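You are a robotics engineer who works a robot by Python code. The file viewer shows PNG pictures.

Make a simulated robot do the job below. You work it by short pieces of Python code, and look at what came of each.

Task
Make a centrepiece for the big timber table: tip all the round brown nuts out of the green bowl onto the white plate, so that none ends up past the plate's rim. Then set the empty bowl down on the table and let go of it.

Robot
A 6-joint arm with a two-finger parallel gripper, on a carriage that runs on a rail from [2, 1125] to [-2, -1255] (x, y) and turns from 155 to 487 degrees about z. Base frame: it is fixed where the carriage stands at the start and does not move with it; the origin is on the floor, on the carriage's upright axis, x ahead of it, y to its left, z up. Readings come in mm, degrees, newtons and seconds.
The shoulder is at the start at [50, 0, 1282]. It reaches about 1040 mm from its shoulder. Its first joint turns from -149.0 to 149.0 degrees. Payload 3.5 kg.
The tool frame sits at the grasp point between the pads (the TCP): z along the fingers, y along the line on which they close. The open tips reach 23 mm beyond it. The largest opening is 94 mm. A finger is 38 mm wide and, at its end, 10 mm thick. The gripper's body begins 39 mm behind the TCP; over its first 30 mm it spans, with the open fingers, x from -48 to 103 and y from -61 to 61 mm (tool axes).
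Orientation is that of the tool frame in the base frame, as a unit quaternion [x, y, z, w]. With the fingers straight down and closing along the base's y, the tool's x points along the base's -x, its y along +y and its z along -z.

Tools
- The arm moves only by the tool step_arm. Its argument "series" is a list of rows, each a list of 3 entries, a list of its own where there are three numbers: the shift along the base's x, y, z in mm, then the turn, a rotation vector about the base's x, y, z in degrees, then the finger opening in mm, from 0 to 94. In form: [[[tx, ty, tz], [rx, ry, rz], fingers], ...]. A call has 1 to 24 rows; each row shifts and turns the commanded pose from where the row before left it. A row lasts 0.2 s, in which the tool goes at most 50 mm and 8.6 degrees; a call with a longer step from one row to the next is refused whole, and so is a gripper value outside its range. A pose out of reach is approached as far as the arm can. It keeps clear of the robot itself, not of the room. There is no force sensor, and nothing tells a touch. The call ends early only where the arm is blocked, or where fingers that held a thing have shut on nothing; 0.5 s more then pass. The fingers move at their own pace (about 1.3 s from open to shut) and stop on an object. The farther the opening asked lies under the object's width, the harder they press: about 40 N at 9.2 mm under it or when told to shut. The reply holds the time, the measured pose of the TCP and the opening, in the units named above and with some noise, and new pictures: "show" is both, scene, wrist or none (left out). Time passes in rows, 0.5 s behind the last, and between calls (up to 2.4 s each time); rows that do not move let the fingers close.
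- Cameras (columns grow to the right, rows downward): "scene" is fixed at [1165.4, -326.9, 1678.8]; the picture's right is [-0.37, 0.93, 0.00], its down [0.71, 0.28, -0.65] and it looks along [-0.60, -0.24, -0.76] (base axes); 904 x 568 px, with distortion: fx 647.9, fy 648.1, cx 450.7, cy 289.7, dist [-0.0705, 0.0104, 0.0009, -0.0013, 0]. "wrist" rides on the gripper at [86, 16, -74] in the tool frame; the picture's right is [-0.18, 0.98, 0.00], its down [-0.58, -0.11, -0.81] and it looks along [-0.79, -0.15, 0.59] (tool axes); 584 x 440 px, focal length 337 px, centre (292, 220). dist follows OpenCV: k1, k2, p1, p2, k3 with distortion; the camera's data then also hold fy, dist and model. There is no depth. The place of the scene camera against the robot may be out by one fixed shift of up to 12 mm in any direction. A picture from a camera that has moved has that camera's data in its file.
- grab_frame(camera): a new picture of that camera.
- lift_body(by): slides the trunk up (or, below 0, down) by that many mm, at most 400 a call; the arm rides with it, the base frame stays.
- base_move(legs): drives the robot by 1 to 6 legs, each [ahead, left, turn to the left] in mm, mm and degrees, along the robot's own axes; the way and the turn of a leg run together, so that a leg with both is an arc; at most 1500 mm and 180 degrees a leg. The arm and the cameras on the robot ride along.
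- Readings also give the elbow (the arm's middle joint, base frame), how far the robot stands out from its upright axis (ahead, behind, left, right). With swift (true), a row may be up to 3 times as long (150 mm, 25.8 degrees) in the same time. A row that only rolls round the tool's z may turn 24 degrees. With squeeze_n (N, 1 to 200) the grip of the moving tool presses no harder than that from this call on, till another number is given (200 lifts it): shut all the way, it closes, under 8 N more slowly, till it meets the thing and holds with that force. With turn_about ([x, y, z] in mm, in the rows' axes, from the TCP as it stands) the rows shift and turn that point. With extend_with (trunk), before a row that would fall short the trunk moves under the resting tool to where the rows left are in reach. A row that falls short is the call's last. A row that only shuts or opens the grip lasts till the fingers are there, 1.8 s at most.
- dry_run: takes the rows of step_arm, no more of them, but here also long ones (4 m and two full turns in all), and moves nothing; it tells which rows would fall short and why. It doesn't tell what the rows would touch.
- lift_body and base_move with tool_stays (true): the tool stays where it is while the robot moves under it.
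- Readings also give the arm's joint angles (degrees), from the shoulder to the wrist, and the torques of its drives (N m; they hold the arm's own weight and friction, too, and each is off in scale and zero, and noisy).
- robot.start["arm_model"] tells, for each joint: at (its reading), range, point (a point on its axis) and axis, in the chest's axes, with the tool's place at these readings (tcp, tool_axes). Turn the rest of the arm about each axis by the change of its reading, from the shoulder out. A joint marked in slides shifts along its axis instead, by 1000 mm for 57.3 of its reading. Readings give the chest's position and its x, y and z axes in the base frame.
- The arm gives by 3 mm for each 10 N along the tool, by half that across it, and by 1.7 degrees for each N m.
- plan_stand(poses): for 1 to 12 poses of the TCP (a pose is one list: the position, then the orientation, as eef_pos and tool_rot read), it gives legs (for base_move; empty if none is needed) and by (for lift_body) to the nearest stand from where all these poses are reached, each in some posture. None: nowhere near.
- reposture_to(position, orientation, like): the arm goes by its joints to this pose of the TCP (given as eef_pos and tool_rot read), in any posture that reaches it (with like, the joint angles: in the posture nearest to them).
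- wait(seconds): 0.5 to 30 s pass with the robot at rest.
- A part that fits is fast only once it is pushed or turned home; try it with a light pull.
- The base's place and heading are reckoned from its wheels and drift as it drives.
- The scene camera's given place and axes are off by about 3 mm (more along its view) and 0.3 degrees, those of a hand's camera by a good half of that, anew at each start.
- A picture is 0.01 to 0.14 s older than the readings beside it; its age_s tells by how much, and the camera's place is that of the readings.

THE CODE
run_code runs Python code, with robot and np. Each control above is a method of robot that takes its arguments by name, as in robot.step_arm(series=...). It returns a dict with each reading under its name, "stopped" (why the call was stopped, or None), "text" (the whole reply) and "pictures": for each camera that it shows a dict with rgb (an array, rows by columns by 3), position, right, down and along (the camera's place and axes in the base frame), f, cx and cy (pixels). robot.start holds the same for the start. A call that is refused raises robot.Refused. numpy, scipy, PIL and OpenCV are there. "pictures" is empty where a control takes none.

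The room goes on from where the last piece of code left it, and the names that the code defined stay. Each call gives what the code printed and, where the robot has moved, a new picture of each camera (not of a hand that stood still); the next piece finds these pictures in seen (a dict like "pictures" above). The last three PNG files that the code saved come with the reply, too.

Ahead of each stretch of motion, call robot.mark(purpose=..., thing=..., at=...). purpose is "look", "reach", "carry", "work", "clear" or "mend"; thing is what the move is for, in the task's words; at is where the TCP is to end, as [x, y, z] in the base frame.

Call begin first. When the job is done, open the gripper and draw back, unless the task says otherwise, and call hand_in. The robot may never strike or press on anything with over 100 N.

Request:
begin()

```text
The code runs in /workdir/runs/start0.
time: 0.0
eef_pos: [234.5, -496.9, 1110.2]
tool_rot: [0.0, 1.0, 0.0, 0.0]
finger_gap: 94.1
joint angles: [69.7, 0.0, 3.7, 3.7, 0.0, -90.0, -69.7]
joint torques: [0.19, 0.01, 0.11, 0.21, -0.03, -0.01, 0.01]
elbow: [200.5, -402.1, 1280.3]
trunk travel left (down, up): [-807.0, 163.0]
robot x, y, heading: [0.7, 1.3, -0.1]
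stands out: [282.0, 218.0, 1335.0, 1465.0]
chest position: [-0.9, 1.3, 1282.2]
chest axes: [[1.0, 0.0, 0.0], [0.0, 1.0, 0.0], [0.0, 0.0, 1.0]]
at 0 s; pictures: scene, wrist
```

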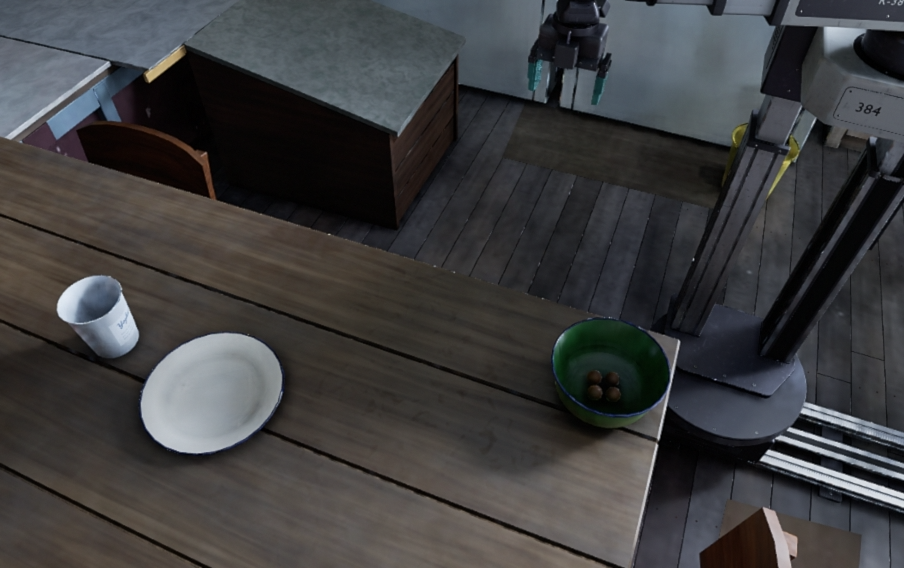

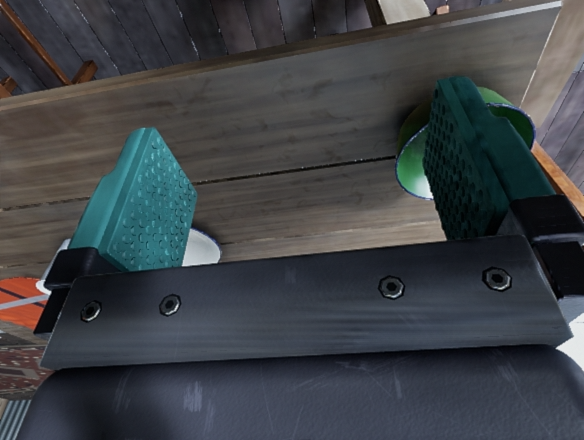

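```python
import json
from PIL import Image
s=robot.start
for k,v in s.items():
    if k not in('pictures','text'): print(k,v)
for c,p in s['pictures'].items():
    print(c,{k:v for k,v in p.items() if k!='rgb'})
im=Image.fromarray(s['pictures']['scene']['rgb'])
im.crop((520,290,720,450)).resize((1200,960),Image.BICUBIC).save('a.png')
im.crop((40,250,320,480)).resize((1120,920),Image.BICUBIC).save('b.png')
Image.fromarray(s['pictures']['wrist']['rgb']).resize((1168,880),Image.BICUBIC).save('c.png')
```

```text
stopped None
time 0.0
eef_pos [234.5, -496.9, 1110.2]
tool_rot [0.0, 1.0, 0.0, 0.0]
finger_gap 94.1
joint angles [69.7, 0.0, 3.7, 3.7, 0.0, -90.0, -69.7]
joint torques [0.19, 0.01, 0.11, 0.21, -0.03, -0.01, 0.01]
elbow [200.5, -402.1, 1280.3]
trunk travel left (down, up) [-807.0, 163.0]
robot x, y, heading [0.7, 1.3, -0.1]
stands out [282.0, 218.0, 1335.0, 1465.0]
chest position [-0.9, 1.3, 1282.2]
chest axes [[1.0, 0.0, 0.0], [0.0, 1.0, 0.0], [0.0, 0.0, 1.0]]
arm_model {'at': [69.65, 0.0, 3.73, 3.73, 0.0, -90.0, -69.65], 'range': [[-147.0, 147.0], [0.0, 0.0], [0.0, 14.0], [0.0, 14.0], [-164.0, 164.0], [-115.0, 115.0], [-172.0, 172.0]], 'point': [[50.0, 0.0, -110.0], [50.0, 0.0, 0.0], [170.0, -323.6, 0.0], [199.6, -403.4, 0.0], [199.6, -403.4, 0.0], [234.3, -497.1, 0.0], [234.3, -497.1, -65.0]], 'axis': [[0.0, 0.0, -1.0], [0.0, 0.0, 0.0], [0.3477, -0.9376, 0.0], [0.3477, -0.9376, 0.0], [0.3477, -0.9376, 0.0], [-0.9376, -0.3477, 0.0], [0.0, -0.0001, -1.0]], 'slides': [False, False, True, True, False, False, False], 'tcp': [234.3, -497.1, -172.0], 'tool_axes': [[-1.0, 0.0, 0.0], [0.0, 1.0, -0.0001], [0.0, -0.0001, -1.0]]}
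scene {'position': array([1165.4, -326.9, 1678.8]), 'right': array([-0.37 ,  0.929,  0.   ]), 'down': array([ 0.7083,  0.2821, -0.647 ]), 'along': array([-0.6011, -0.2394, -0.7624]), 'f': 647.9, 'cx': 450.7, 'cy': 289.7, 'fy': 648.1, 'dist': array([-0.0705,  0.0104,  0.0009, -0.0013,  0.    ]), 'model': 'radial', 'age_s': 0.096}
wrist {'position': array([ 147.3, -481.8, 1183.5]), 'right': array([1.838e-01, 9.830e-01, 3.000e-04]), 'down': array([ 0.5816, -0.1091,  0.8062]), 'along': array([ 0.7925, -0.148 , -0.5917]), 'f': 336.6, 'cx': 292.0, 'cy': 220.0, 'age_s': 0.04}
at 0 s; pictures: a.png, b.png, c.png
```

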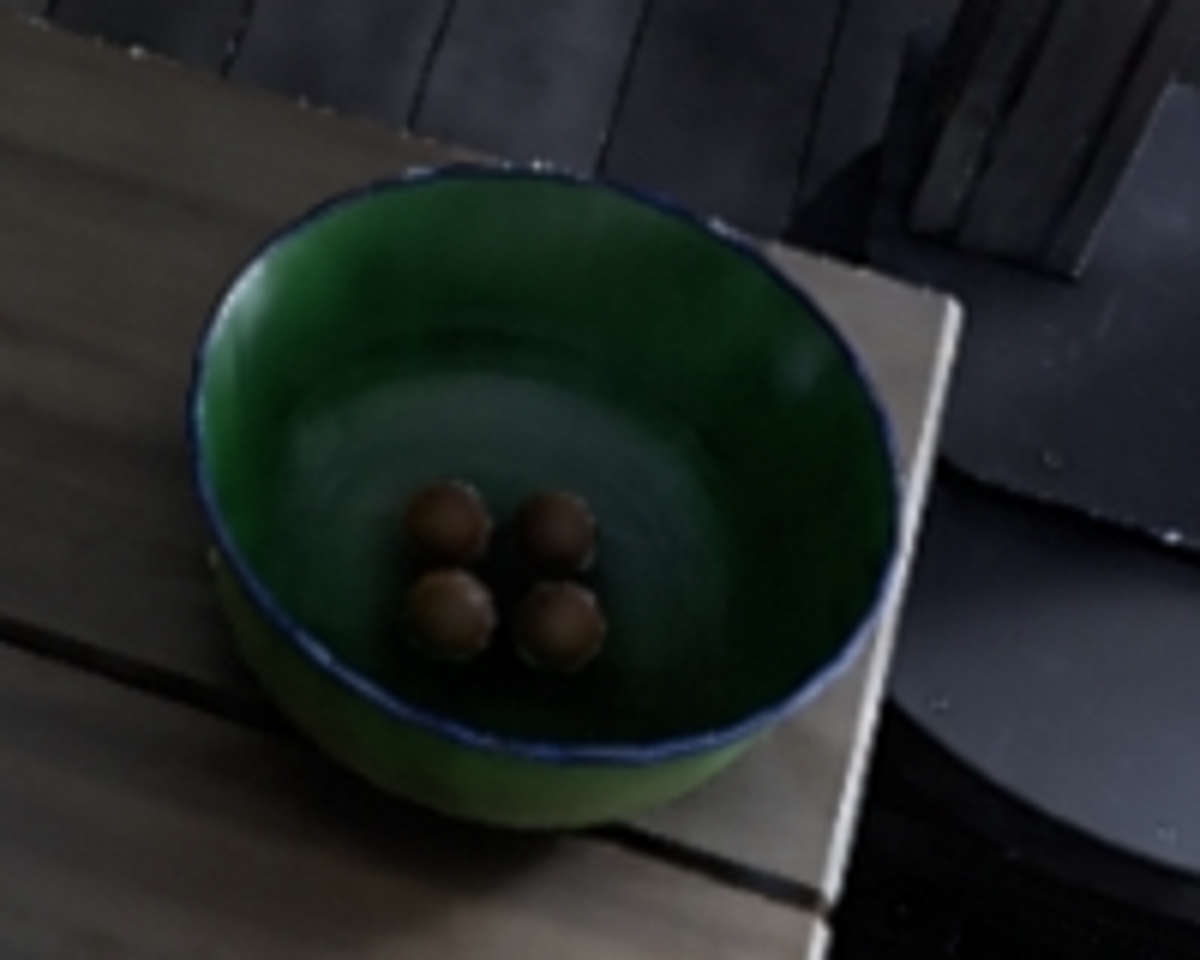

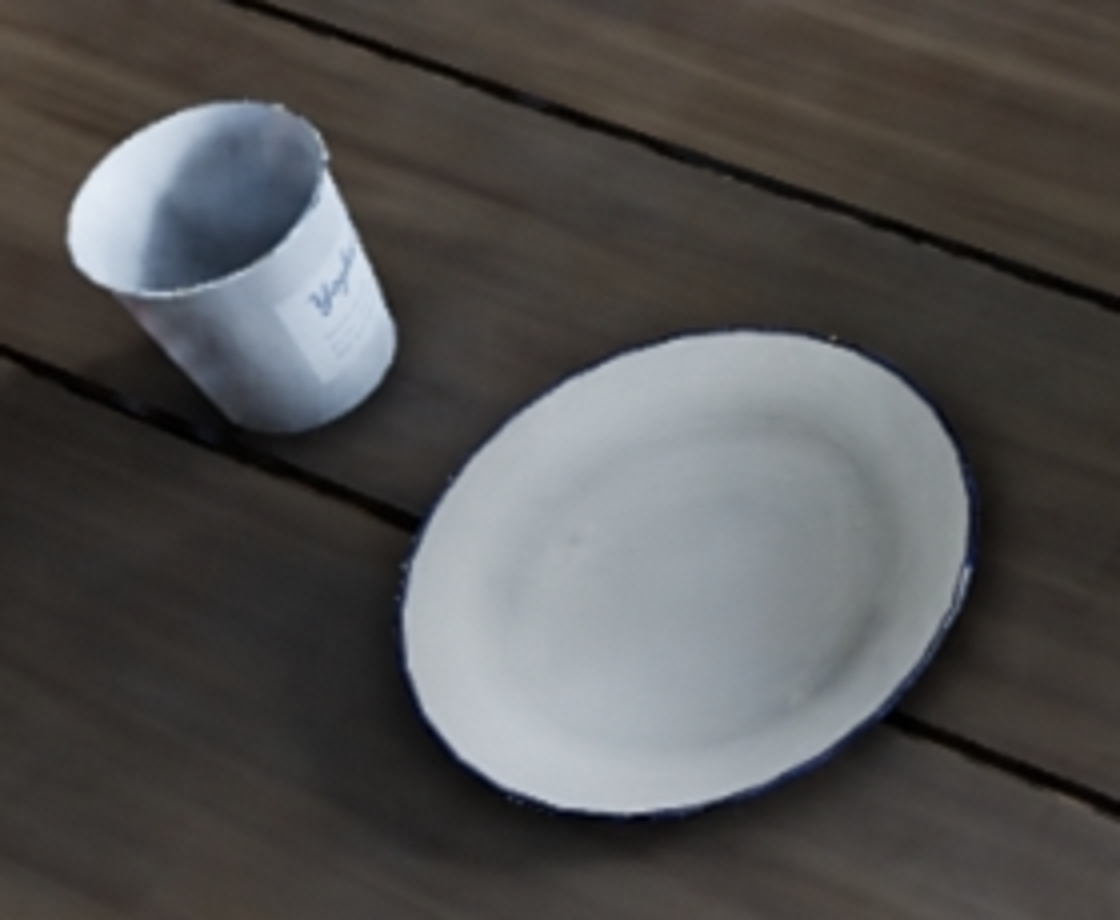

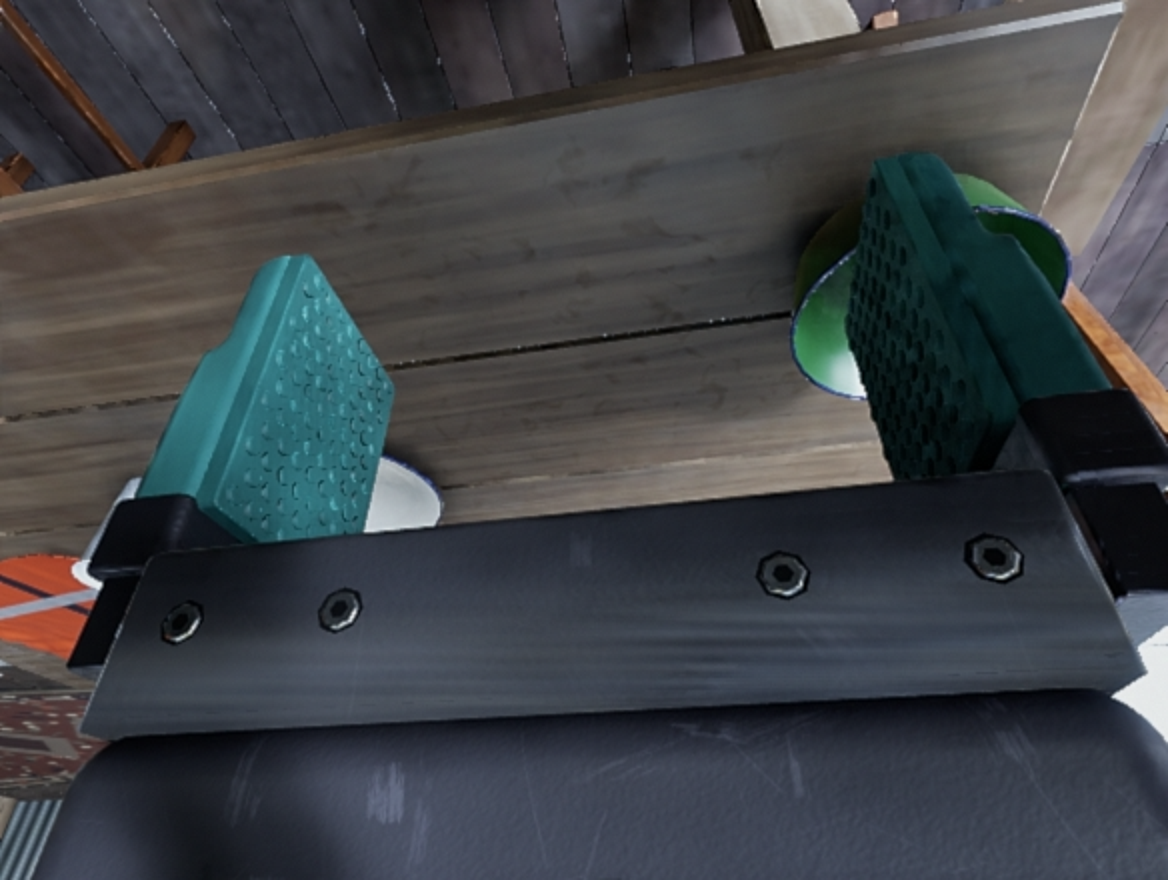

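```python
import cv2
from scipy.optimize import least_squares
from scipy.spatial.transform import Rotation as R
from scipy.ndimage import map_coordinates
def K(c): return np.array([[c['f'],0,c['cx']],[0,c.get('fy',c['f']),c['cy']],[0,0,1.]])
def Rm(c): return np.array([c['right'],c['down'],c['along']],float)
def D(c): return np.array(c.get('dist',np.zeros(5)),float)
def ray(c,uv):
    uv=np.array(uv,float).reshape(-1,1,2)
    n=cv2.undistortPoints(uv,K(c),D(c)).reshape(-1,2)
    d=np.c_[n,np.ones(len(n))]@Rm(c)
    return d/np.linalg.norm(d,axis=1,keepdims=True)
def proj(c,P):
    P=(np.array(P,float).reshape(-1,3)-c['position'])@Rm(c).T
    return cv2.projectPoints(P,np.zeros(3),np.zeros(3),K(c),D(c))[0].reshape(-1,2)
def onz(c,uv,z):
    d=ray(c,uv); p=np.array(c['position']); return p+d*((z-p[2])/d[:,2])[:,None]
def tri(obs):
    A=np.zeros((3,3));b=np.zeros(3)
    for c,uv in obs:
        d=ray(c,uv)[0];M=np.eye(3)-np.outer(d,d);A+=M;b+=M@c['position']
    X=np.linalg.solve(A,b)
    return X,[proj(c,X)[0]-np.array(uv) for c,uv in obs]
S0=s['pictures']['scene'];W0=s['pictures']['wrist']
def avg(cam,n=8):
    ps=[robot.grab_frame(camera=cam)['pictures'][cam] for i in range(n)]
    c=dict(ps[-1]); c['rgb']=np.mean([p['rgb'].astype(float) for p in ps],0)
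    for k in('position','right','down','along'): c[k]=np.mean([p[k] for p in ps],0)
    return c
S0=avg('scene');W0=avg('wrist')
def crop(c,box,k,name,g=1.0,pts=None):
    a=np.clip(c['rgb']/255.,0,1)**g*255
    im=Image.fromarray(a.astype(np.uint8)).crop(box).resize(((box[2]-box[0])*k,(box[3]-box[1])*k),Image.BICUBIC)
    a=np.array(im)
    if pts is not None:
        for p in pts:
            cv2.circle(a,(int(round((p[0]+.5-box[0])*k)),int(round((p[1]+.5-box[1])*k))),1,(255,0,0),-1)
    Image.fromarray(a).save(name)
print(tri([(S0,(679.3,340)),(W0,(561,7))]))
print(tri([(S0,(658,441)),(W0,(530,145))]))
crop(S0,(520,290,720,450),6,'a.png',.55)
crop(W0,(380,0,584,220),5,'b.png',.7)
crop(S0,(0,0,904,568),2,'c.png',.6)
```

```text
(array([ 379.49075992, -194.70691627,  735.82577919]), [array([ 0.04577019, -0.02054866]), array([-0.02920133, -0.01561015])])
(array([ 593.63803531, -180.18859877,  749.32910931]), [array([11.40027178, -1.55907127]), array([-12.96456099,   1.64510138])])
at 0 s; pictures: a.png, b.png, c.png
```

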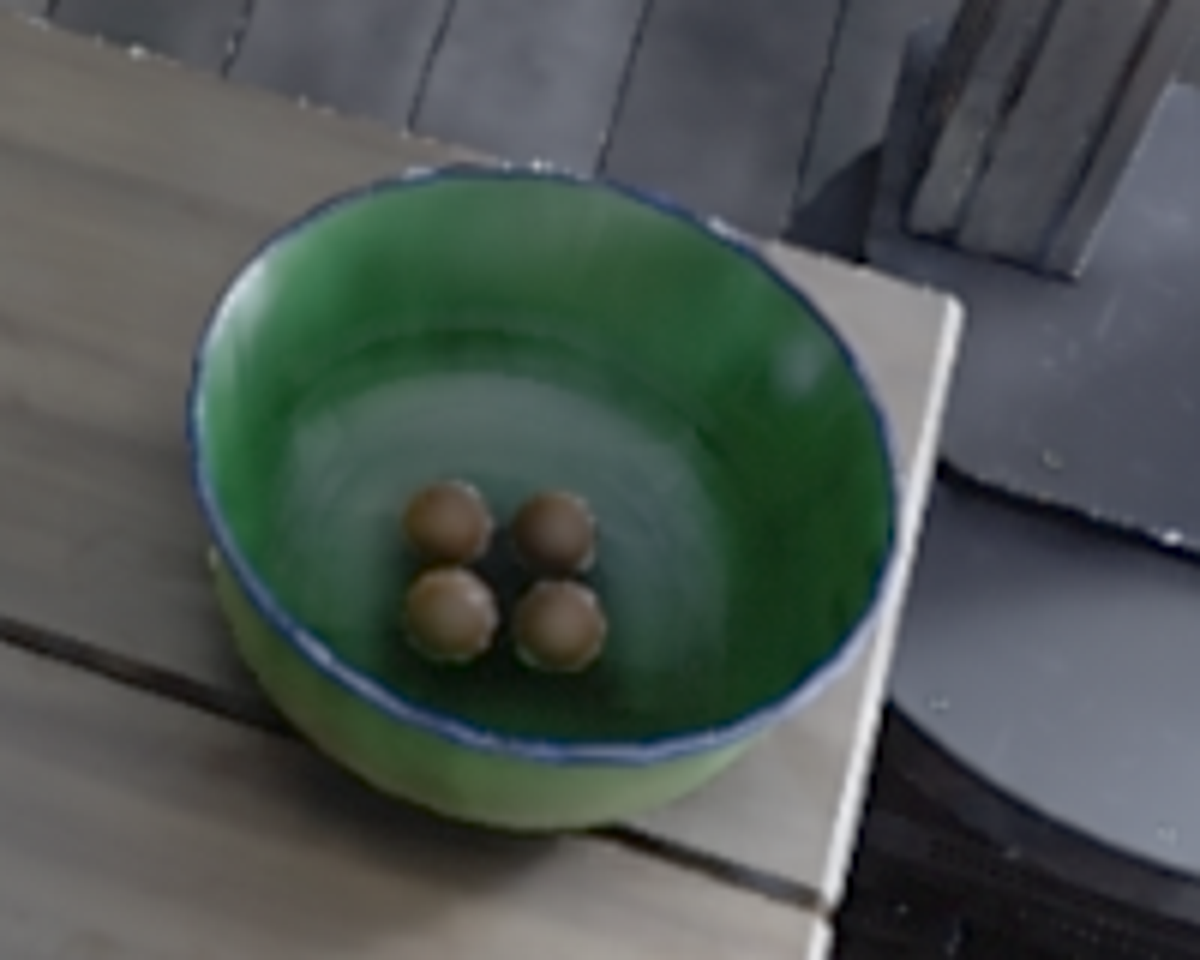

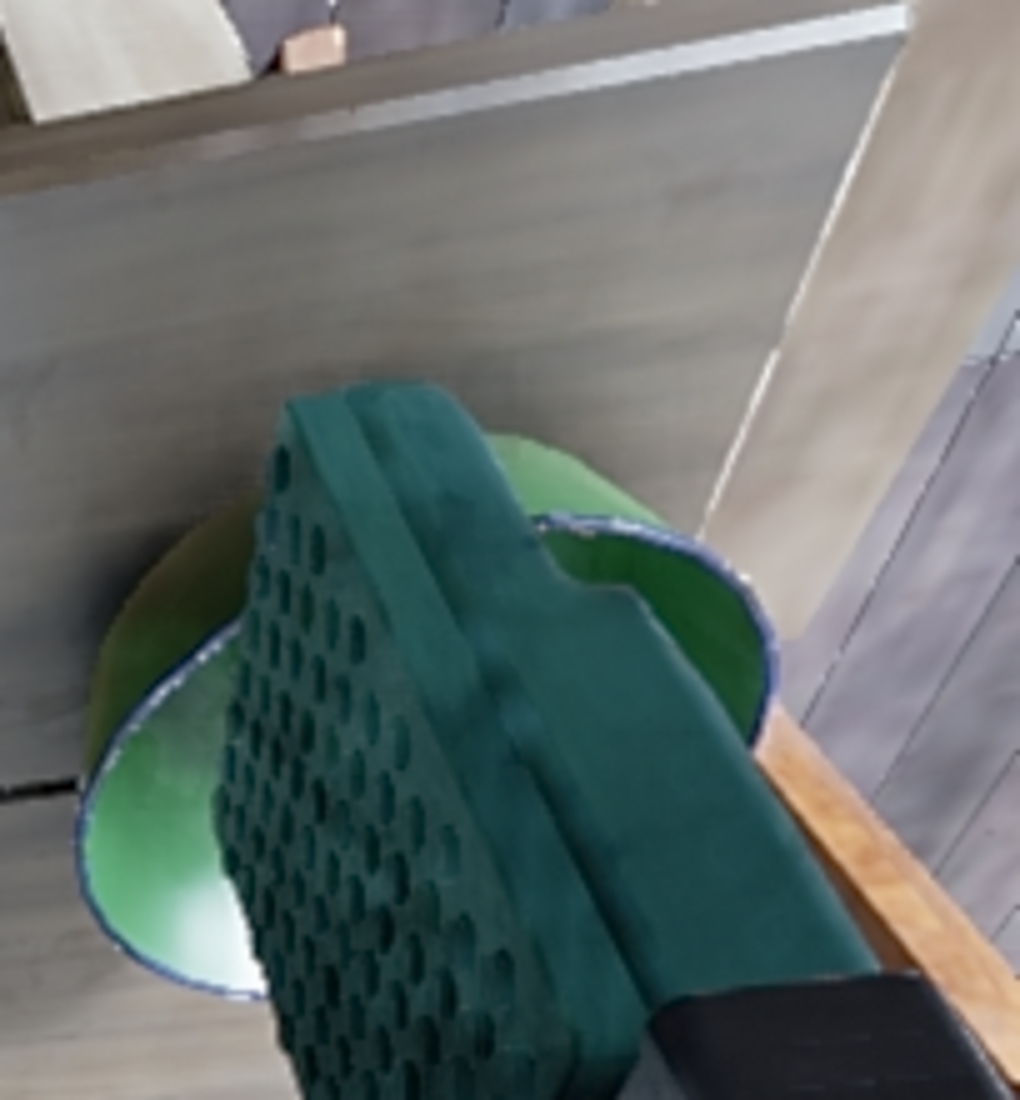

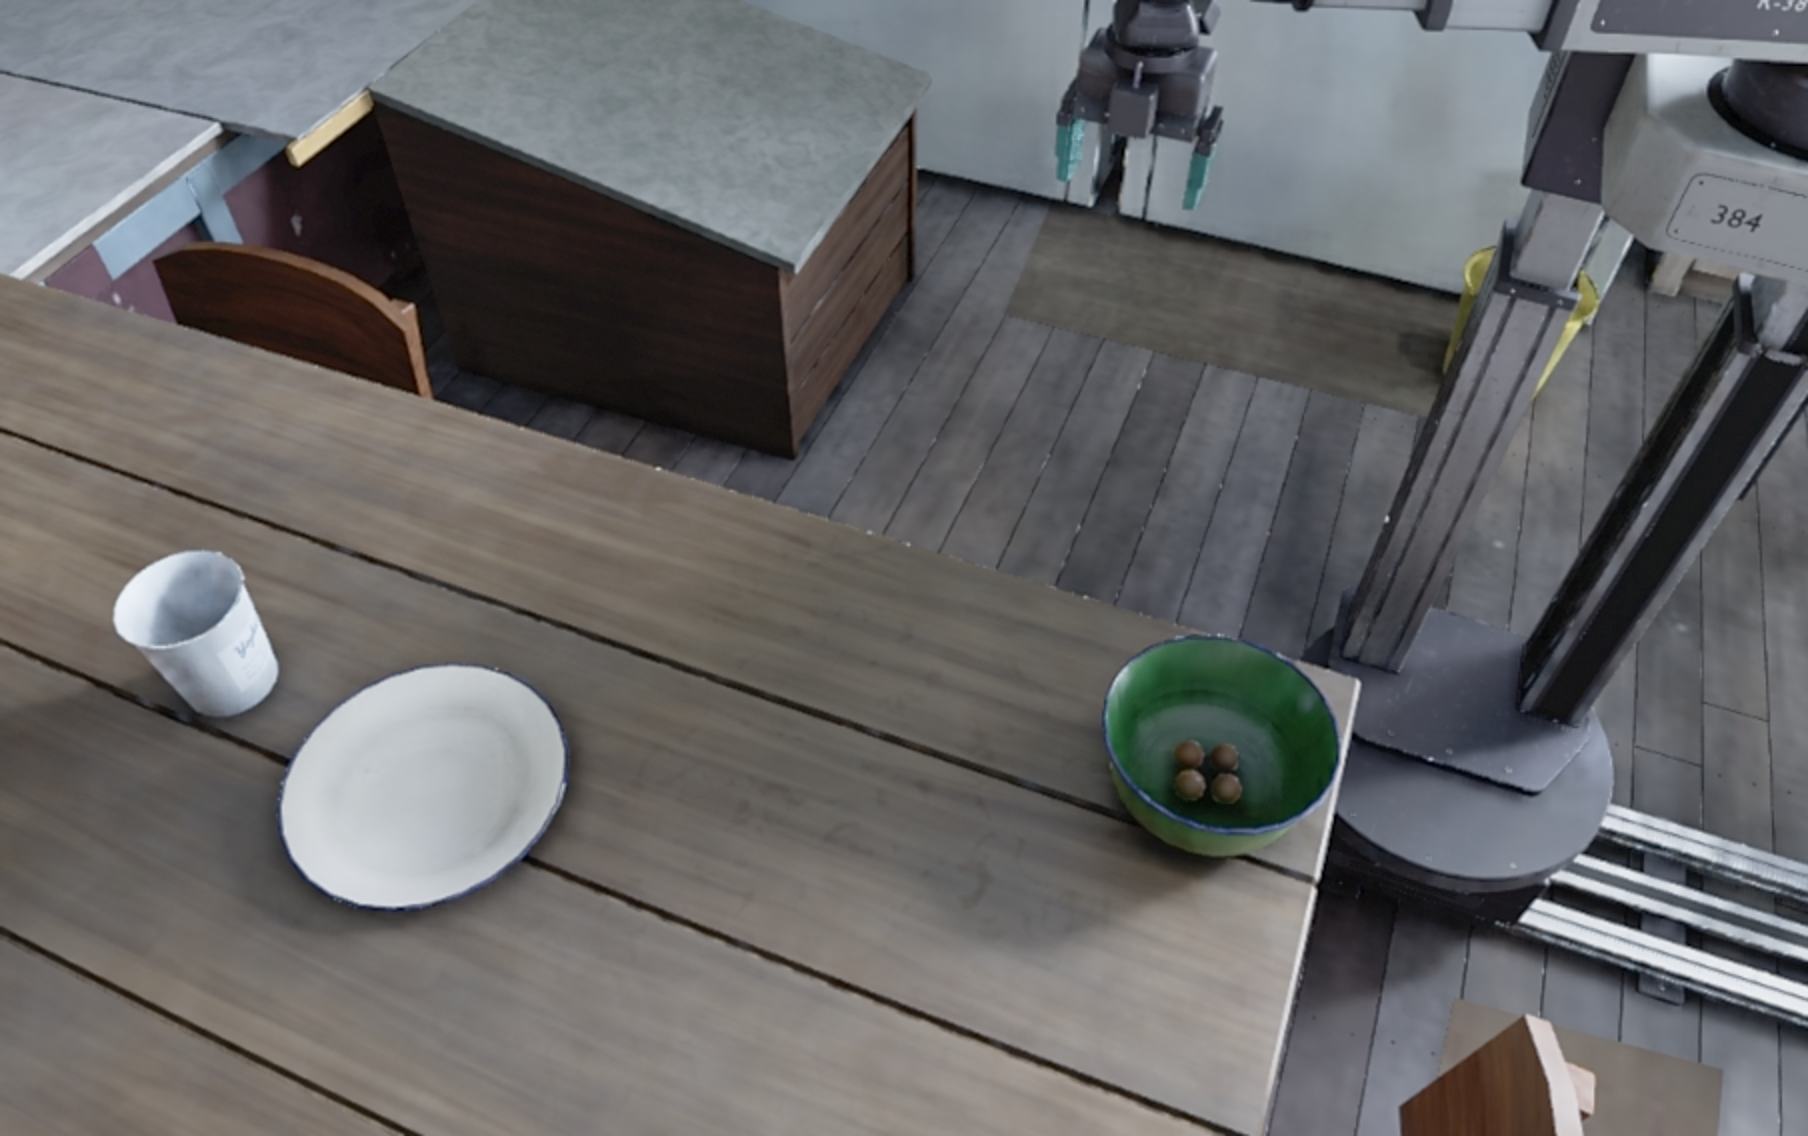

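```python
def un(pts,o,k): return (np.array(pts,float))/k-.5+np.array(o)
bs=un([(195,410),(205,345),(240,275),(300,220),(400,180),(480,170),(600,182),(700,222),(790,290),(860,375),(893,470),(895,560),(860,640),(800,700),(720,738),(600,757),(500,746),(400,708),(310,645),(240,565),(205,490)],(520,290),6)
bw=un([(235,632),(170,680),(110,750),(80,830),(90,900),(140,960),(200,987),(260,995),(540,522),(620,525),(700,553),(750,600),(772,670),(760,735)],(380,0),5)
def fitc(obs,x0,z=None):
    def f(x):
        zz=x[2] if z is None else z
        return np.concatenate([np.linalg.norm(onz(c,p,zz)[:,:2]-x[:2],axis=1)-x[3] for c,p in obs])
    r=least_squares(f,x0); return r.x.round(1),np.std(r.fun).round(2)
print(fitc([(S0,bs),(W0,bw)],[500,-280,810,85]))
for z in (800,810,820,830): print(z,fitc([(S0,bs)],[500,-280,z,85],z),fitc([(W0,bw)],[500,-280,z,85],z))
ps=un([(400,620),(410,550),(455,475),(520,410),(600,362),(680,333),(750,327),(840,342),(910,383),(960,450),(977,520),(965,600),(925,675),(860,738),(790,778),(700,808),(620,818),(540,805),(470,768),(420,705)],(40,250),4)
for z in (745,755,765,775): print(z,fitc([(S0,ps)],[700,-880,z,110],z))
crop(W0,(160,200,260,280),10,'a.png',.8)
crop(S0,(120,315,300,470),6,'b.png',1.0)
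crop(S0,(500,0,650,120),8,'c.png',.6)
```

```text
(array([ 535. , -301.8,  816.1,   93.5]), np.float64(1.21))
800 (array([ 523.6, -302.5,  799.5,   95.3]), np.float64(0.64)) (array([ 552. , -292.2,  800. ,   97.6]), np.float64(0.69))
810 (array([ 530.9, -302.8,  794.7,   94.2]), np.float64(0.63)) (array([ 541.4, -297.2,  778.9,   95. ]), np.float64(0.67))
820 (array([ 538.2, -303.1,  789. ,   93.1]), np.float64(0.63)) (array([ 530.9, -302.1,  819.5,   92.5]), np.float64(0.65))
830 (array([ 545.5, -303.4, 1840.7,   92.1]), np.float64(0.62)) (array([ 520.3, -307. ,  830. ,   89.9]), np.float64(0.63))
745 (array([ 781.4, -913. , 7515.3,  120.4]), np.float64(1.14))
755 (array([ 785.5, -906.7, -599.9,  119.2]), np.float64(1.13))
765 (array([ 789.6, -900.5,  934.6,  117.9]), np.float64(1.12))
775 (array([ 793.7, -894.2,  775. ,  116.6]), np.float64(1.11))
at 0 s; pictures: a.png, b.png, c.png
```

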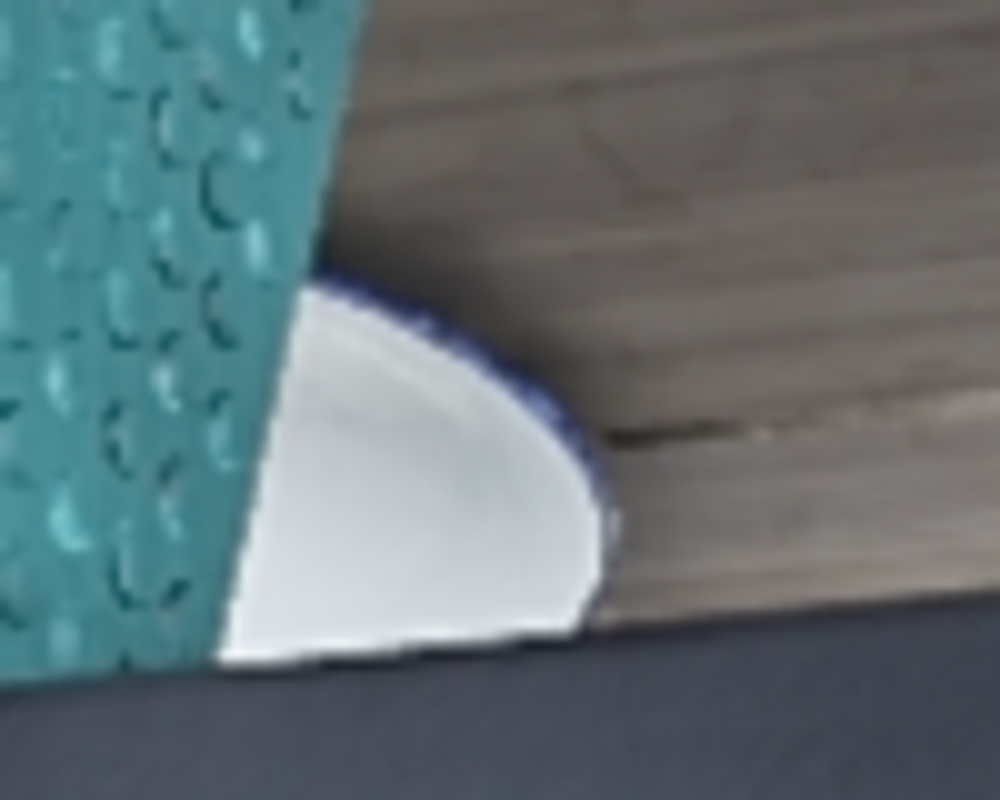

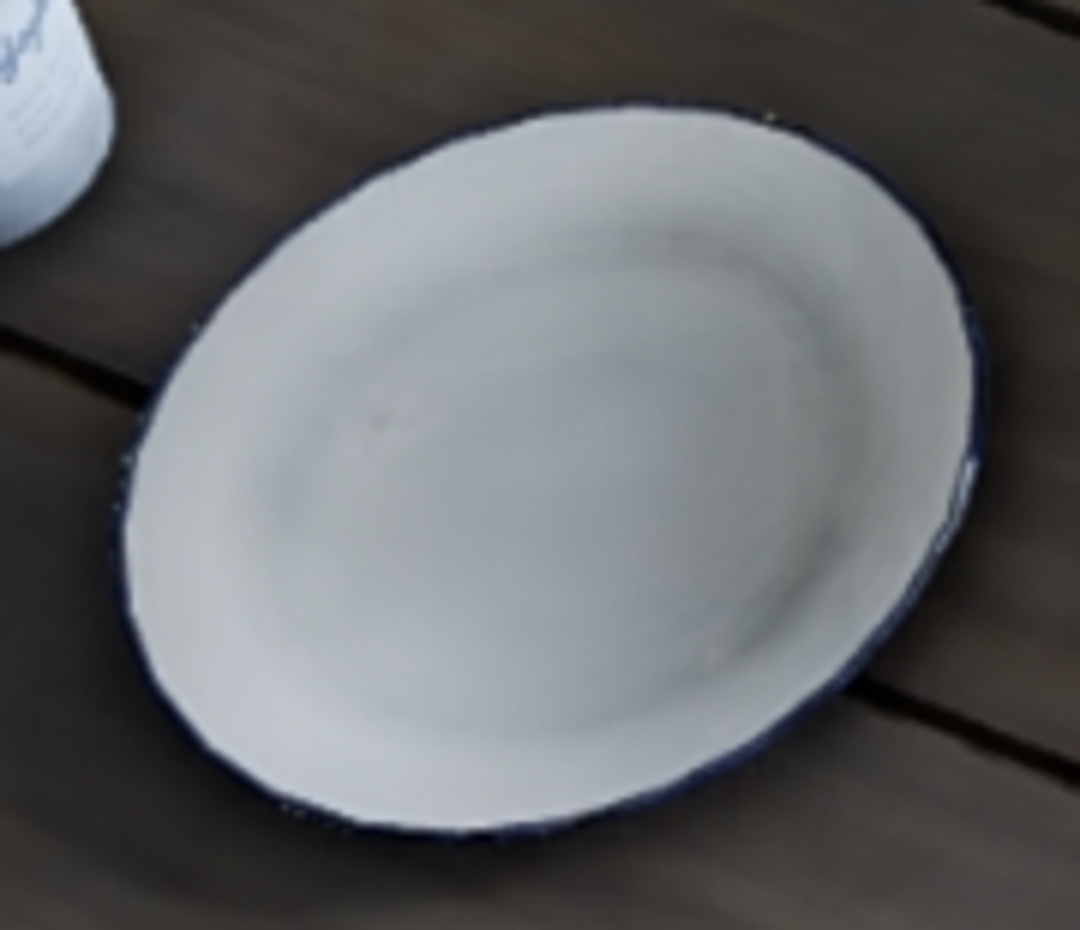

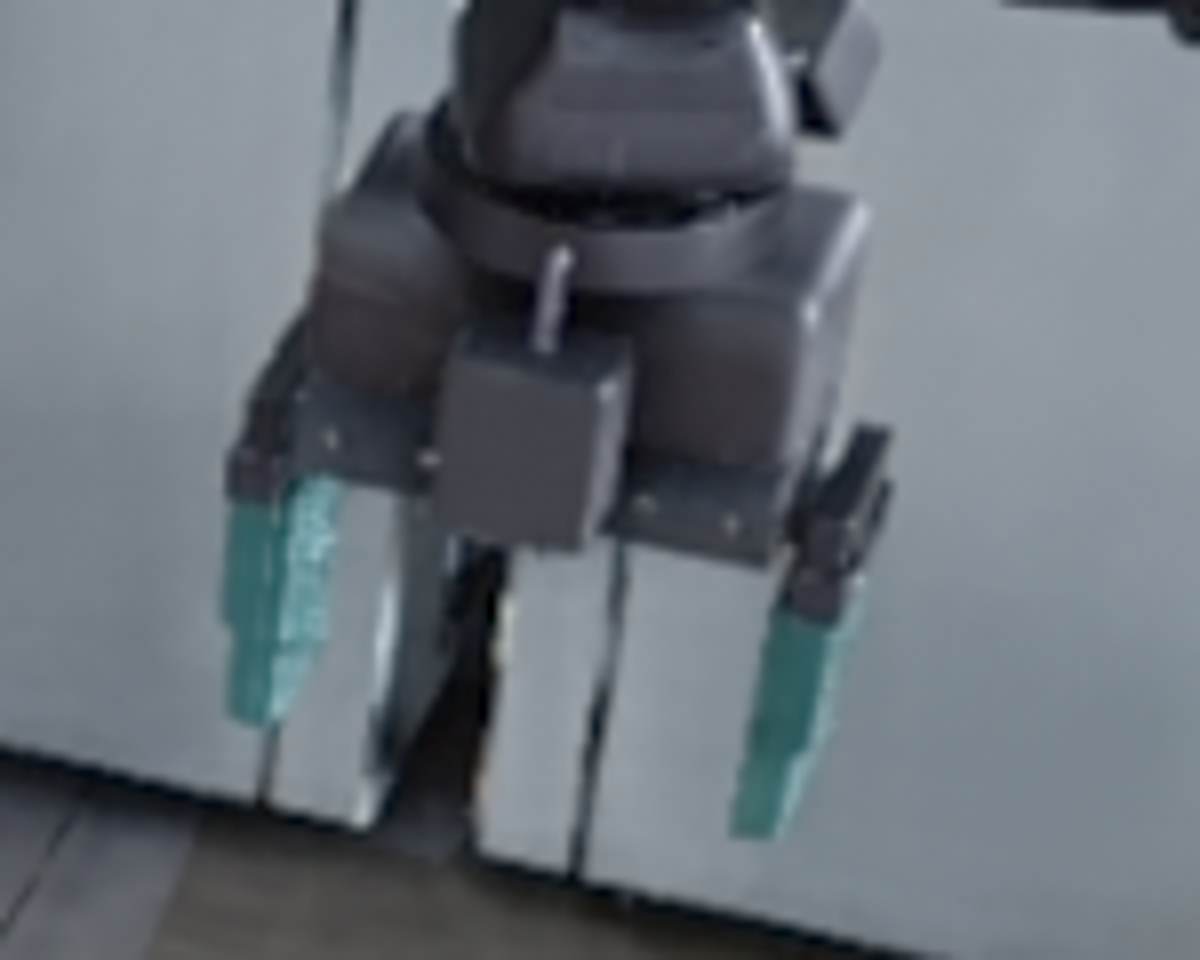

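```python
pw=un([(320,283),(400,313),(470,355),(530,400),(580,455),(608,520),(603,580),(590,615)],(160,200),10)
print('plate',fitc([(S0,ps),(W0,pw)],[780,-900,760,115]))
# finger tips in scene
T=np.array(s['eef_pos'])
tips=[T+[19,-47,-23],T+[19,47,-23],T+[19,-57,-23],T+[19,57,-23]]
print((proj(S0,tips)-[500,0]+.5)*8)
# seams
def darkline(c,p0,p1,n=20,w=5):
    g=c['rgb'].mean(2);out=[]
    for t in np.linspace(0,1,n):
        p=np.array(p0)*(1-t)+np.array(p1)*t
        vs=np.arange(-w,w+.01,.25)+p[1]
        pr=np.mean([map_coordinates(g,[vs+du*(p1[1]-p0[1])/(p1[0]-p0[0]),np.full_like(vs,p[0]+du)],order=1) for du in(-1,0,1)],0)
        wt=np.clip((np.median(pr)+pr.min())/2-pr,0,None)
        out.append((p[0],(wt*vs).sum()/wt.sum()))
    return np.array(out)
s1=darkline(S0,(150,266),(550,406)); w1=darkline(W0,(202,183),(390,158))
s2=darkline(S0,(280,437),(600,561)); w2=un([(620,440),(720,430),(900,405)],(160,200),10)
for z in(725,735,745):
    print(z)
    for c,p in((S0,s1),(W0,w1),(S0,s2),(W0,w2)):
        P=onz(c,p,z);k=np.polyfit(P[:,1],P[:,0],1);print('  ',k[0].round(4),np.polyval(k,[-400,-600,-750]).round(1),np.std(P[:,0]-np.polyval(k,P[:,1])).round(2))
cs=un([(68,235),(90,175),(150,125),(240,102),(300,115),(327,160),(305,225),(240,278),(160,297),(95,280)],(40,250),4)
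cb=un([(240,428),(290,433),(350,410),(390,370),(398,335)],(40,250),4)
print('cup base',fitc([(S0,cb)],[750,-1150,736,40],736))
for z in(830,850,870):print(z,fitc([(S0,cs)],[750,-1150,z,50],z))
nuts=un([(447,523),(553,532),(451,614),(559,626)],(520,290),6)
for z in (750,755,760):print(onz(S0,nuts,z).round(1),onz(S0,nuts,z).mean(0))
print('nut diam',15*np.linalg.norm(onz(S0,nuts,755)[0]-S0['position'])/648*.96)
```

```text
plate (array([ 785.7, -905. ,  755.5,  119.9]), np.float64(1.88))
[[272.74256365 736.07655563]
 [721.69576283 836.1997194 ]
 [225.98775648 725.76515983]
 [770.4505037  847.19398939]]
725
   0.0065 [587.3 586.  585.1] 0.34
   -0.0014 [603.3 603.6 603.8] 0.21
   0.005 [808.5 807.5 806.8] 0.13
   -0.0385 [813.1 820.8 826.6] 0.52
735
   0.0065 [593.4 592.1 591.1] 0.33
   -0.0014 [593.3 593.6 593.8] 0.21
   0.005 [812.3 811.3 810.5] 0.13
   -0.0385 [798.5 806.2 812. ] 0.51
745
   0.0065 [599.4 598.1 597.2] 0.33
   -0.0014 [583.4 583.7 583.9] 0.2
   0.005 [816.  815.  814.3] 0.13
   -0.0385 [783.9 791.6 797.4] 0.49
cup base (array([  757. , -1146.7,   742.1,    42.2]), np.float64(0.32))
830 (array([  746.2, -1167.8,   805.6,    55.2]), np.float64(0.59))
850 (array([  756.1, -1148. , -3996.6,    53.9]), np.float64(0.58))
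870 (array([  766. , -1128.2,   869.2,    52.6]), np.float64(0.57))
[[ 522.7 -321.2  750. ]
 [ 514.6 -292.4  750. ]
 [ 551.5 -313.   750. ]
 [ 544.3 -283.9  750. ]] [ 533.30157436 -302.6270583   750.        ]
[[ 526.2 -321.2  755. ]
 [ 518.1 -292.6  755. ]
 [ 554.8 -313.1  755. ]
 [ 547.7 -284.2  755. ]] [ 536.70434366 -302.75772659  755.        ]
[[ 529.6 -321.2  760. ]
 [ 521.6 -292.8  760. ]
 [ 558.1 -313.1  760. ]
 [ 551.  -284.4  760. ]] [ 540.10711296 -302.88839488  760.        ]
nut diam 24.964679456572856
at 0 s; pictures: none, as the robot has not moved
```

```python
BC=np.array([535.3,-302.5])
sil_s=un([(212,560),(235,630),(270,700),(320,752),(400,800),(480,825),(540,830),(610,823),(680,795),(750,745)],(520,290),6)
sil_w=un([(85,760),(90,700),(110,630),(160,560),(230,505),(495,435),(540,445),(600,475),(660,520)],(380,0),5)
for z in range(735,820,5):
    a=np.linalg.norm(onz(S0,sil_s,z)[:,:2]-[535.3,-303],axis=1); b=np.linalg.norm(onz(W0,sil_w,z)[:,:2]-[535.1,-300.1],axis=1)
    print(z,a.min().round(1),a.argmin(),b.min().round(1),b.argmin())
cr=un([(300,375),(370,340),(450,328),(560,345),(650,390),(720,450)],(520,290),6)
for z in(755,765,775,785):print(z,np.linalg.norm(onz(S0,cr,z)[:,:2]-[535.3,-303],axis=1).round(1))
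pin=un([(285,500),(330,380),(450,290),(600,255),(720,262),(810,330),(845,430),(825,545),(750,640),(620,720),(480,740),(350,690)],(120,315),6)
for z in(738,742,746,750):print(z,fitc([(S0,pin)],[780,-900,z,80],z))
print(robot.dry_run(series=[[[300,103,0],[0,0,0],50],[[0,0,-50],[0,0,0],50],[[0,0,-100],[0,0,0],50],[[0,0,-160],[0,0,0],50]])['text'])
```

```text
735 69.7 4 63.9 4
740 72.6 4 67.9 4
745 75.6 4 71.9 4
750 77.8 1 75.8 4
755 79.5 1 79.8 5
760 81.2 1 81.3 1
765 83.0 1 82.8 1
770 84.2 9 84.4 7
775 85.3 9 85.1 0
780 86.5 9 86.0 0
785 87.9 9 87.1 0
790 89.3 9 88.3 8
795 90.8 9 89.5 8
800 92.5 9 91.0 8
805 94.2 9 92.7 8
810 96.0 9 94.7 8
815 97.9 9 96.9 8
755 [82.2 82.8 82.4 81.3 79.6 79.1]
765 [78.2 77.  75.5 73.6 72.2 72.9]
775 [74.7 71.6 68.6 65.9 64.9 66.9]
785 [71.8 66.6 62.  58.2 57.7 61.2]
738 (array([ 788.3, -908.6,  738. ,   80. ]), np.float64(1.37))
742 (array([ 789.9, -906.1,  750.2,   79.7]), np.float64(1.37))
746 (array([ 791.5, -903.6,  746. ,   79.3]), np.float64(1.36))
750 (array([ 793.1, -901.2,  771.9,   79. ]), np.float64(1.36))
would fall short: row 2, 3, 4 (row 2: the arm can't take that pose from this posture; short by 50.0 mm and 0.0 degrees; no clear posture reaches the last pose from here; with extend_with the robot looks for a place from which the rows are in reach)
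at 0 s; pictures: scene, wrist
```

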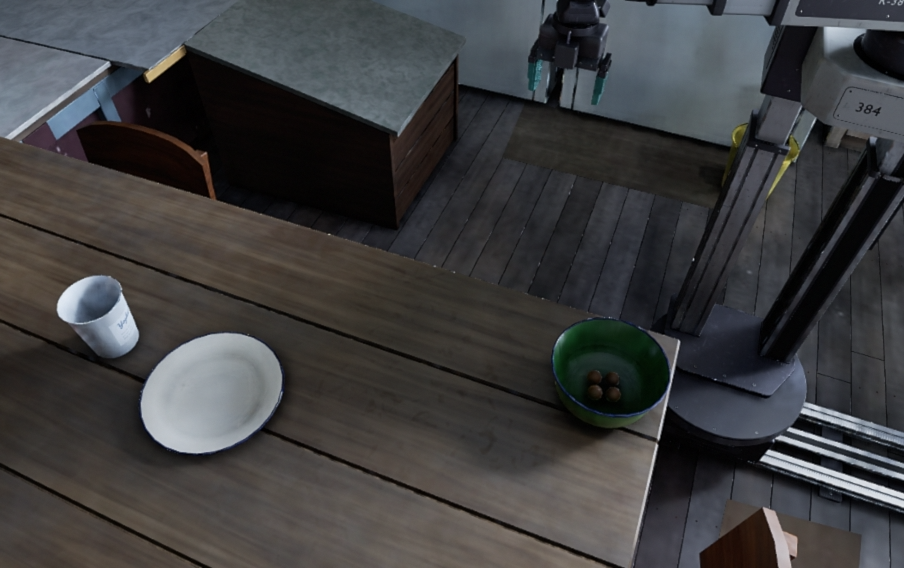

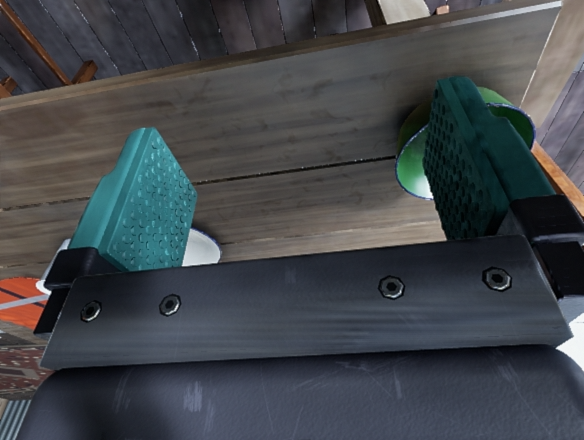

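```python
for dz in(-2,-4,-8,-15,-30,10,30):
    print(dz,robot.dry_run(series=[[[300,103,0],[0,0,0],50],[[0,0,dz],[0,0,0],50]]))
print(robot.plan_stand(poses=[[535,-394,805,0,1,0,0]]))
R0=R.from_quat([0,1,0,0])
q=(R.from_rotvec([-90,0,0],degrees=True)*R0);print(q.as_matrix().round(2))
print(robot.plan_stand(poses=[[786,-930,935]+list(q.as_quat())]))
import inspect
print([m for m in dir(robot) if not m.startswith('_')])
```

```text
-2 {'stopped': None, 'text': 'every row is in reach', 'every row is in reach': '', 'pictures': {}}
-4 {'stopped': None, 'text': "would fall short: row 2 (row 2: the arm can't take that pose from this posture; short by 4.0 mm and 0.0 degrees; no clear posture reaches the last pose from here; with extend_with the robot looks for a place from which the rows are in reach)", 'would fall short': "row 2 (row 2: the arm can't take that pose from this posture; short by 4.0 mm and 0.0 degrees; no clear posture reaches the last pose from here; with extend_with the robot looks for a place from which the rows are in reach)", 'pictures': {}}
-8 {'stopped': None, 'text': "would fall short: row 2 (row 2: the arm can't take that pose from this posture; short by 8.0 mm and 0.0 degrees; no clear posture reaches the last pose from here; with extend_with the robot looks for a place from which the rows are in reach)", 'would fall short': "row 2 (row 2: the arm can't take that pose from this posture; short by 8.0 mm and 0.0 degrees; no clear posture reaches the last pose from here; with extend_with the robot looks for a place from which the rows are in reach)", 'pictures': {}}
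-15 {'stopped': None, 'text': "would fall short: row 2 (row 2: the arm can't take that pose from this posture; short by 15.0 mm and 0.0 degrees; no clear posture reaches the last pose from here; with extend_with the robot looks for a place from which the rows are in reach)", 'would fall short': "row 2 (row 2: the arm can't take that pose from this posture; short by 15.0 mm and 0.0 degrees; no clear posture reaches the last pose from here; with extend_with the robot looks for a place from which the rows are in reach)", 'pictures': {}}
-30 {'stopped': None, 'text': "would fall short: row 2 (row 2: the arm can't take that pose from this posture; short by 30.0 mm and 0.0 degrees; no clear posture reaches the last pose from here; with extend_with the robot looks for a place from which the rows are in reach)", 'would fall short': "row 2 (row 2: the arm can't take that pose from this posture; short by 30.0 mm and 0.0 degrees; no clear posture reaches the last pose from here; with extend_with the robot looks for a place from which the rows are in reach)", 'pictures': {}}
10 {'stopped': None, 'text': "would fall short: row 2 (row 2: the arm can't take that pose from this posture; short by 10.0 mm and 0.0 degrees; no clear posture reaches the last pose from here; with extend_with the robot looks for a place from which the rows are in reach)", 'would fall short': "row 2 (row 2: the arm can't take that pose from this posture; short by 10.0 mm and 0.0 degrees; no clear posture reaches the last pose from here; with extend_with the robot looks for a place from which the rows are in reach)", 'pictures': {}}
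30 {'stopped': None, 'text': "would fall short: row 2 (row 2: the arm can't take that pose from this posture; short by 30.0 mm and 0.0 degrees; no clear posture reaches the last pose from here; with extend_with the robot looks for a place from which the rows are in reach)", 'would fall short': "row 2 (row 2: the arm can't take that pose from this posture; short by 30.0 mm and 0.0 degrees; no clear posture reaches the last pose from here; with extend_with the robot looks for a place from which the rows are in reach)", 'pictures': {}}
{'stopped': None, 'text': 'legs: None\nby: None', 'legs': None, 'by': None, 'pictures': {}}
[[-1.  0.  0.]
 [ 0.  0. -1.]
 [-0. -1. -0.]]
{'stopped': None, 'text': 'legs: None\nby: None', 'legs': None, 'by': None, 'pictures': {}}
['Refused', 'start']
at 0 s; pictures: scene, wrist
```

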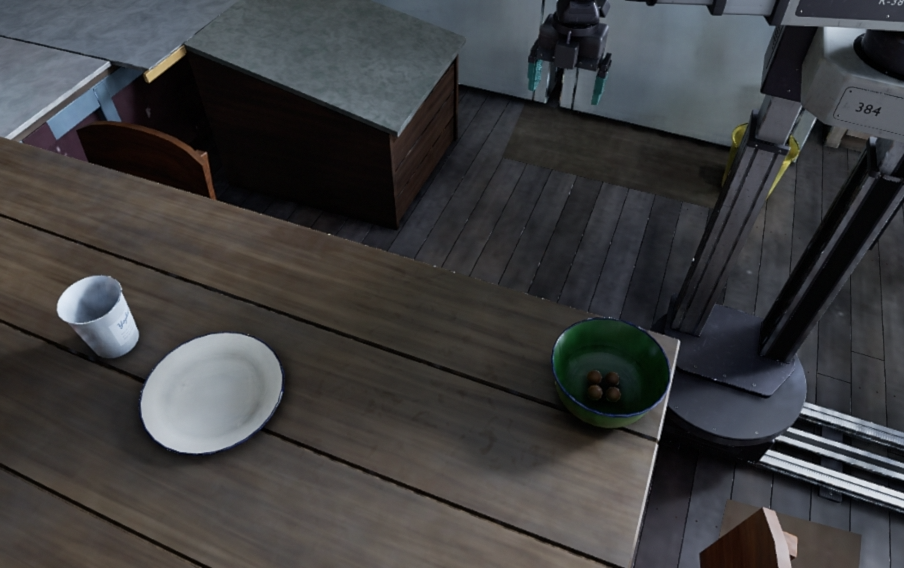

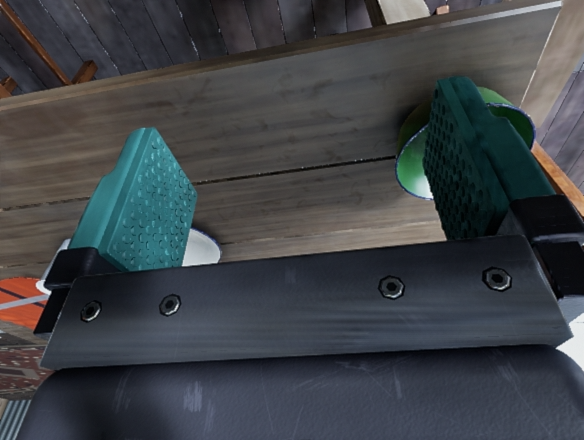

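```python
L=172.
def Rt(a): return R.from_rotvec([a,0,0],degrees=True)*R0
def rows(dW,a0,a1,g0,g1,n,ease=True,sa=None):
    t=np.linspace(0,1,n+1); u=t*t*(3-2*t) if ease else t
    ua=u if sa is None else sa(t)
    A=a0+(a1-a0)*ua
    P=np.array([np.array([dW[0],dW[1],0])*ui+Rt(a).apply([0,0,L]) for ui,a in zip(u,A)])
    return [[[float(v) for v in P[i+1]-P[i]],[float(A[i+1]-A[i]),0.,0.],float(g0+(g1-g0)*t[i+1])] for i in range(n)]
def show(r):
    print({k:r.get(k) for k in('stopped','time','eef_pos','tool_rot','finger_gap','joint angles','joint torques','chest position','robot x, y, heading')})
    print('rot vs down',(R.from_quat(r['tool_rot'])*R0.inv()).as_rotvec(degrees=True).round(2))
G=np.array([535.3,-390.0,799.])
Wg=G-Rt(12).apply([0,0,L]);print(Wg)
ser=rows(Wg[:2]-[234.4,-497.0],0,12,94,46,10)
d=robot.dry_run(series=ser);print(d['text'])
if 'every row' in d['text']:
    robot.mark(purpose='reach',thing='green bowl',at=G.tolist())
    r=robot.step_arm(series=ser);show(r)
    r=robot.lift_body(by=-245);show(r)
```

```text
[ 535.3        -425.76081082  967.24138733]
every row is in reach
{'stopped': None, 'time': 2.5, 'eef_pos': [535.7, -388.7, 1115.0], 'tool_rot': [0.0, 0.995, 0.104, 0.0], 'finger_gap': 46.0, 'joint angles': [41.2, 0.0, 7.0, 7.0, 9.0, -97.9, -40.6], 'joint torques': [0.6, 0.02, -0.39, -0.4, 0.24, -0.15, -0.04], 'chest position': [-0.8, 1.3, 1282.2], 'robot x, y, heading': [0.7, 1.3, -0.1]}
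rot vs down [11.93  0.    0.  ]
{'stopped': None, 'time': 5.6, 'eef_pos': [535.8, -389.4, 869.0], 'tool_rot': [0.0, 0.994, 0.105, 0.001], 'finger_gap': 46.0, 'joint angles': [41.2, 0.0, 7.0, 7.0, 9.1, -97.9, -40.6], 'joint torques': [-0.27, 0.02, 0.46, 0.35, 0.16, -0.19, 0.01], 'chest position': [-0.9, -0.2, 1036.8], 'robot x, y, heading': [0.7, 1.3, -0.1]}
rot vs down [12.06 -0.11  0.  ]
at 6 s; pictures: scene, wrist
```

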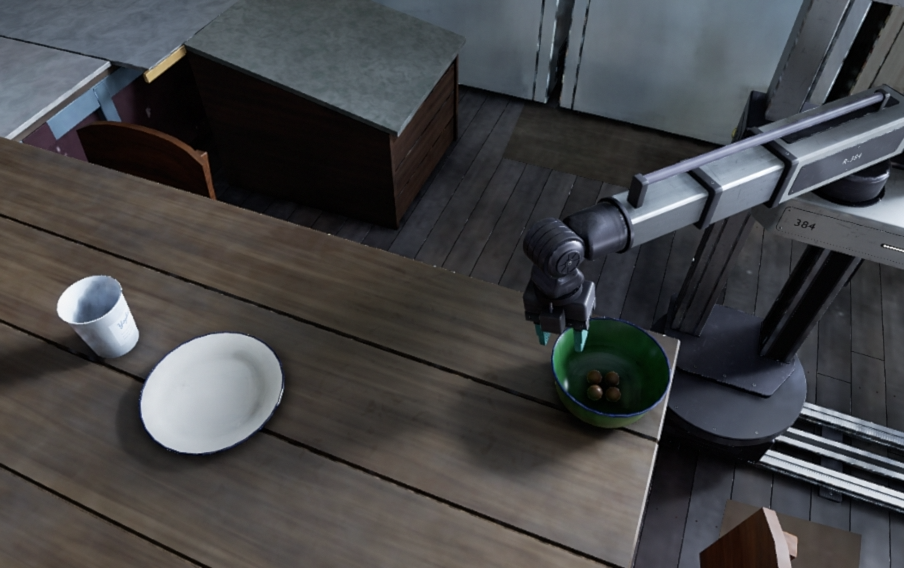

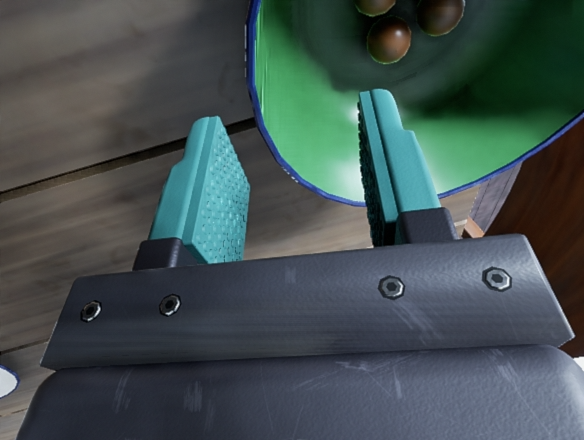

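```python
W1=avg('wrist',4);S1=avg('scene',4)
def circ(c,r,n=90,Rr=None):
    t=np.linspace(0,2*np.pi,n,endpoint=False);P=np.c_[r*np.cos(t),r*np.sin(t),0*t]
    if Rr is not None:P=Rr.apply(P)
    return P+np.array(c)
a=W1['rgb'];m=(a[...,2]>a[...,1]+18)&(a[...,2]>a[...,0]+25);m[215:]=0;m[:,:235]=0;m[160:,470:]&=False
v,u=np.nonzero(m);bw1=np.c_[u,v];print(len(u))
for z in(810,816,822):print(z,fitc([(W1,bw1)],[535,-300,z,94],z))
print(fitc([(W1,bw1[::len(u)//25]),(W0,bw)],[535,-300,816,94]))
print(fitc([(W1,bw1[::len(u)//25]),(W0,bw),(S0,bs)],[535,-300,816,94]))
print(tri([(W1,(388.5,40)),(S0,nuts[2])]),tri([(W1,(440.5,13)),(S0,nuts[3])]))
crop(W1,(200,0,584,260),3,'a.png',.8,proj(W1,circ([535,-301.8,816],93.5)))
```

```text
2553
810 (array([ 539.3, -296.2,  779.3,   99.9]), np.float64(2.12))
816 (array([ 535.1, -300.5,  816. ,   95.4]), np.float64(2.03))
822 (array([ 530.9, -304.8,  822. ,   90.9]), np.float64(1.93))
(array([ 528.5, -304.1,  823.4,   91.8]), np.float64(3.77))
(array([ 535.6, -302.1,  817.5,   93.8]), np.float64(3.25))
(array([ 553.0334673 , -312.5378462 ,  752.62064935]), [array([-0.86815646,  0.40522214]), array([ 0.33357952, -0.0359635 ])]) (array([ 546.08779274, -283.24621361,  753.50164259]), [array([-1.77283793,  0.91650215]), array([ 0.59886516, -0.12964359])])
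at 6 s; pictures: a.png
```

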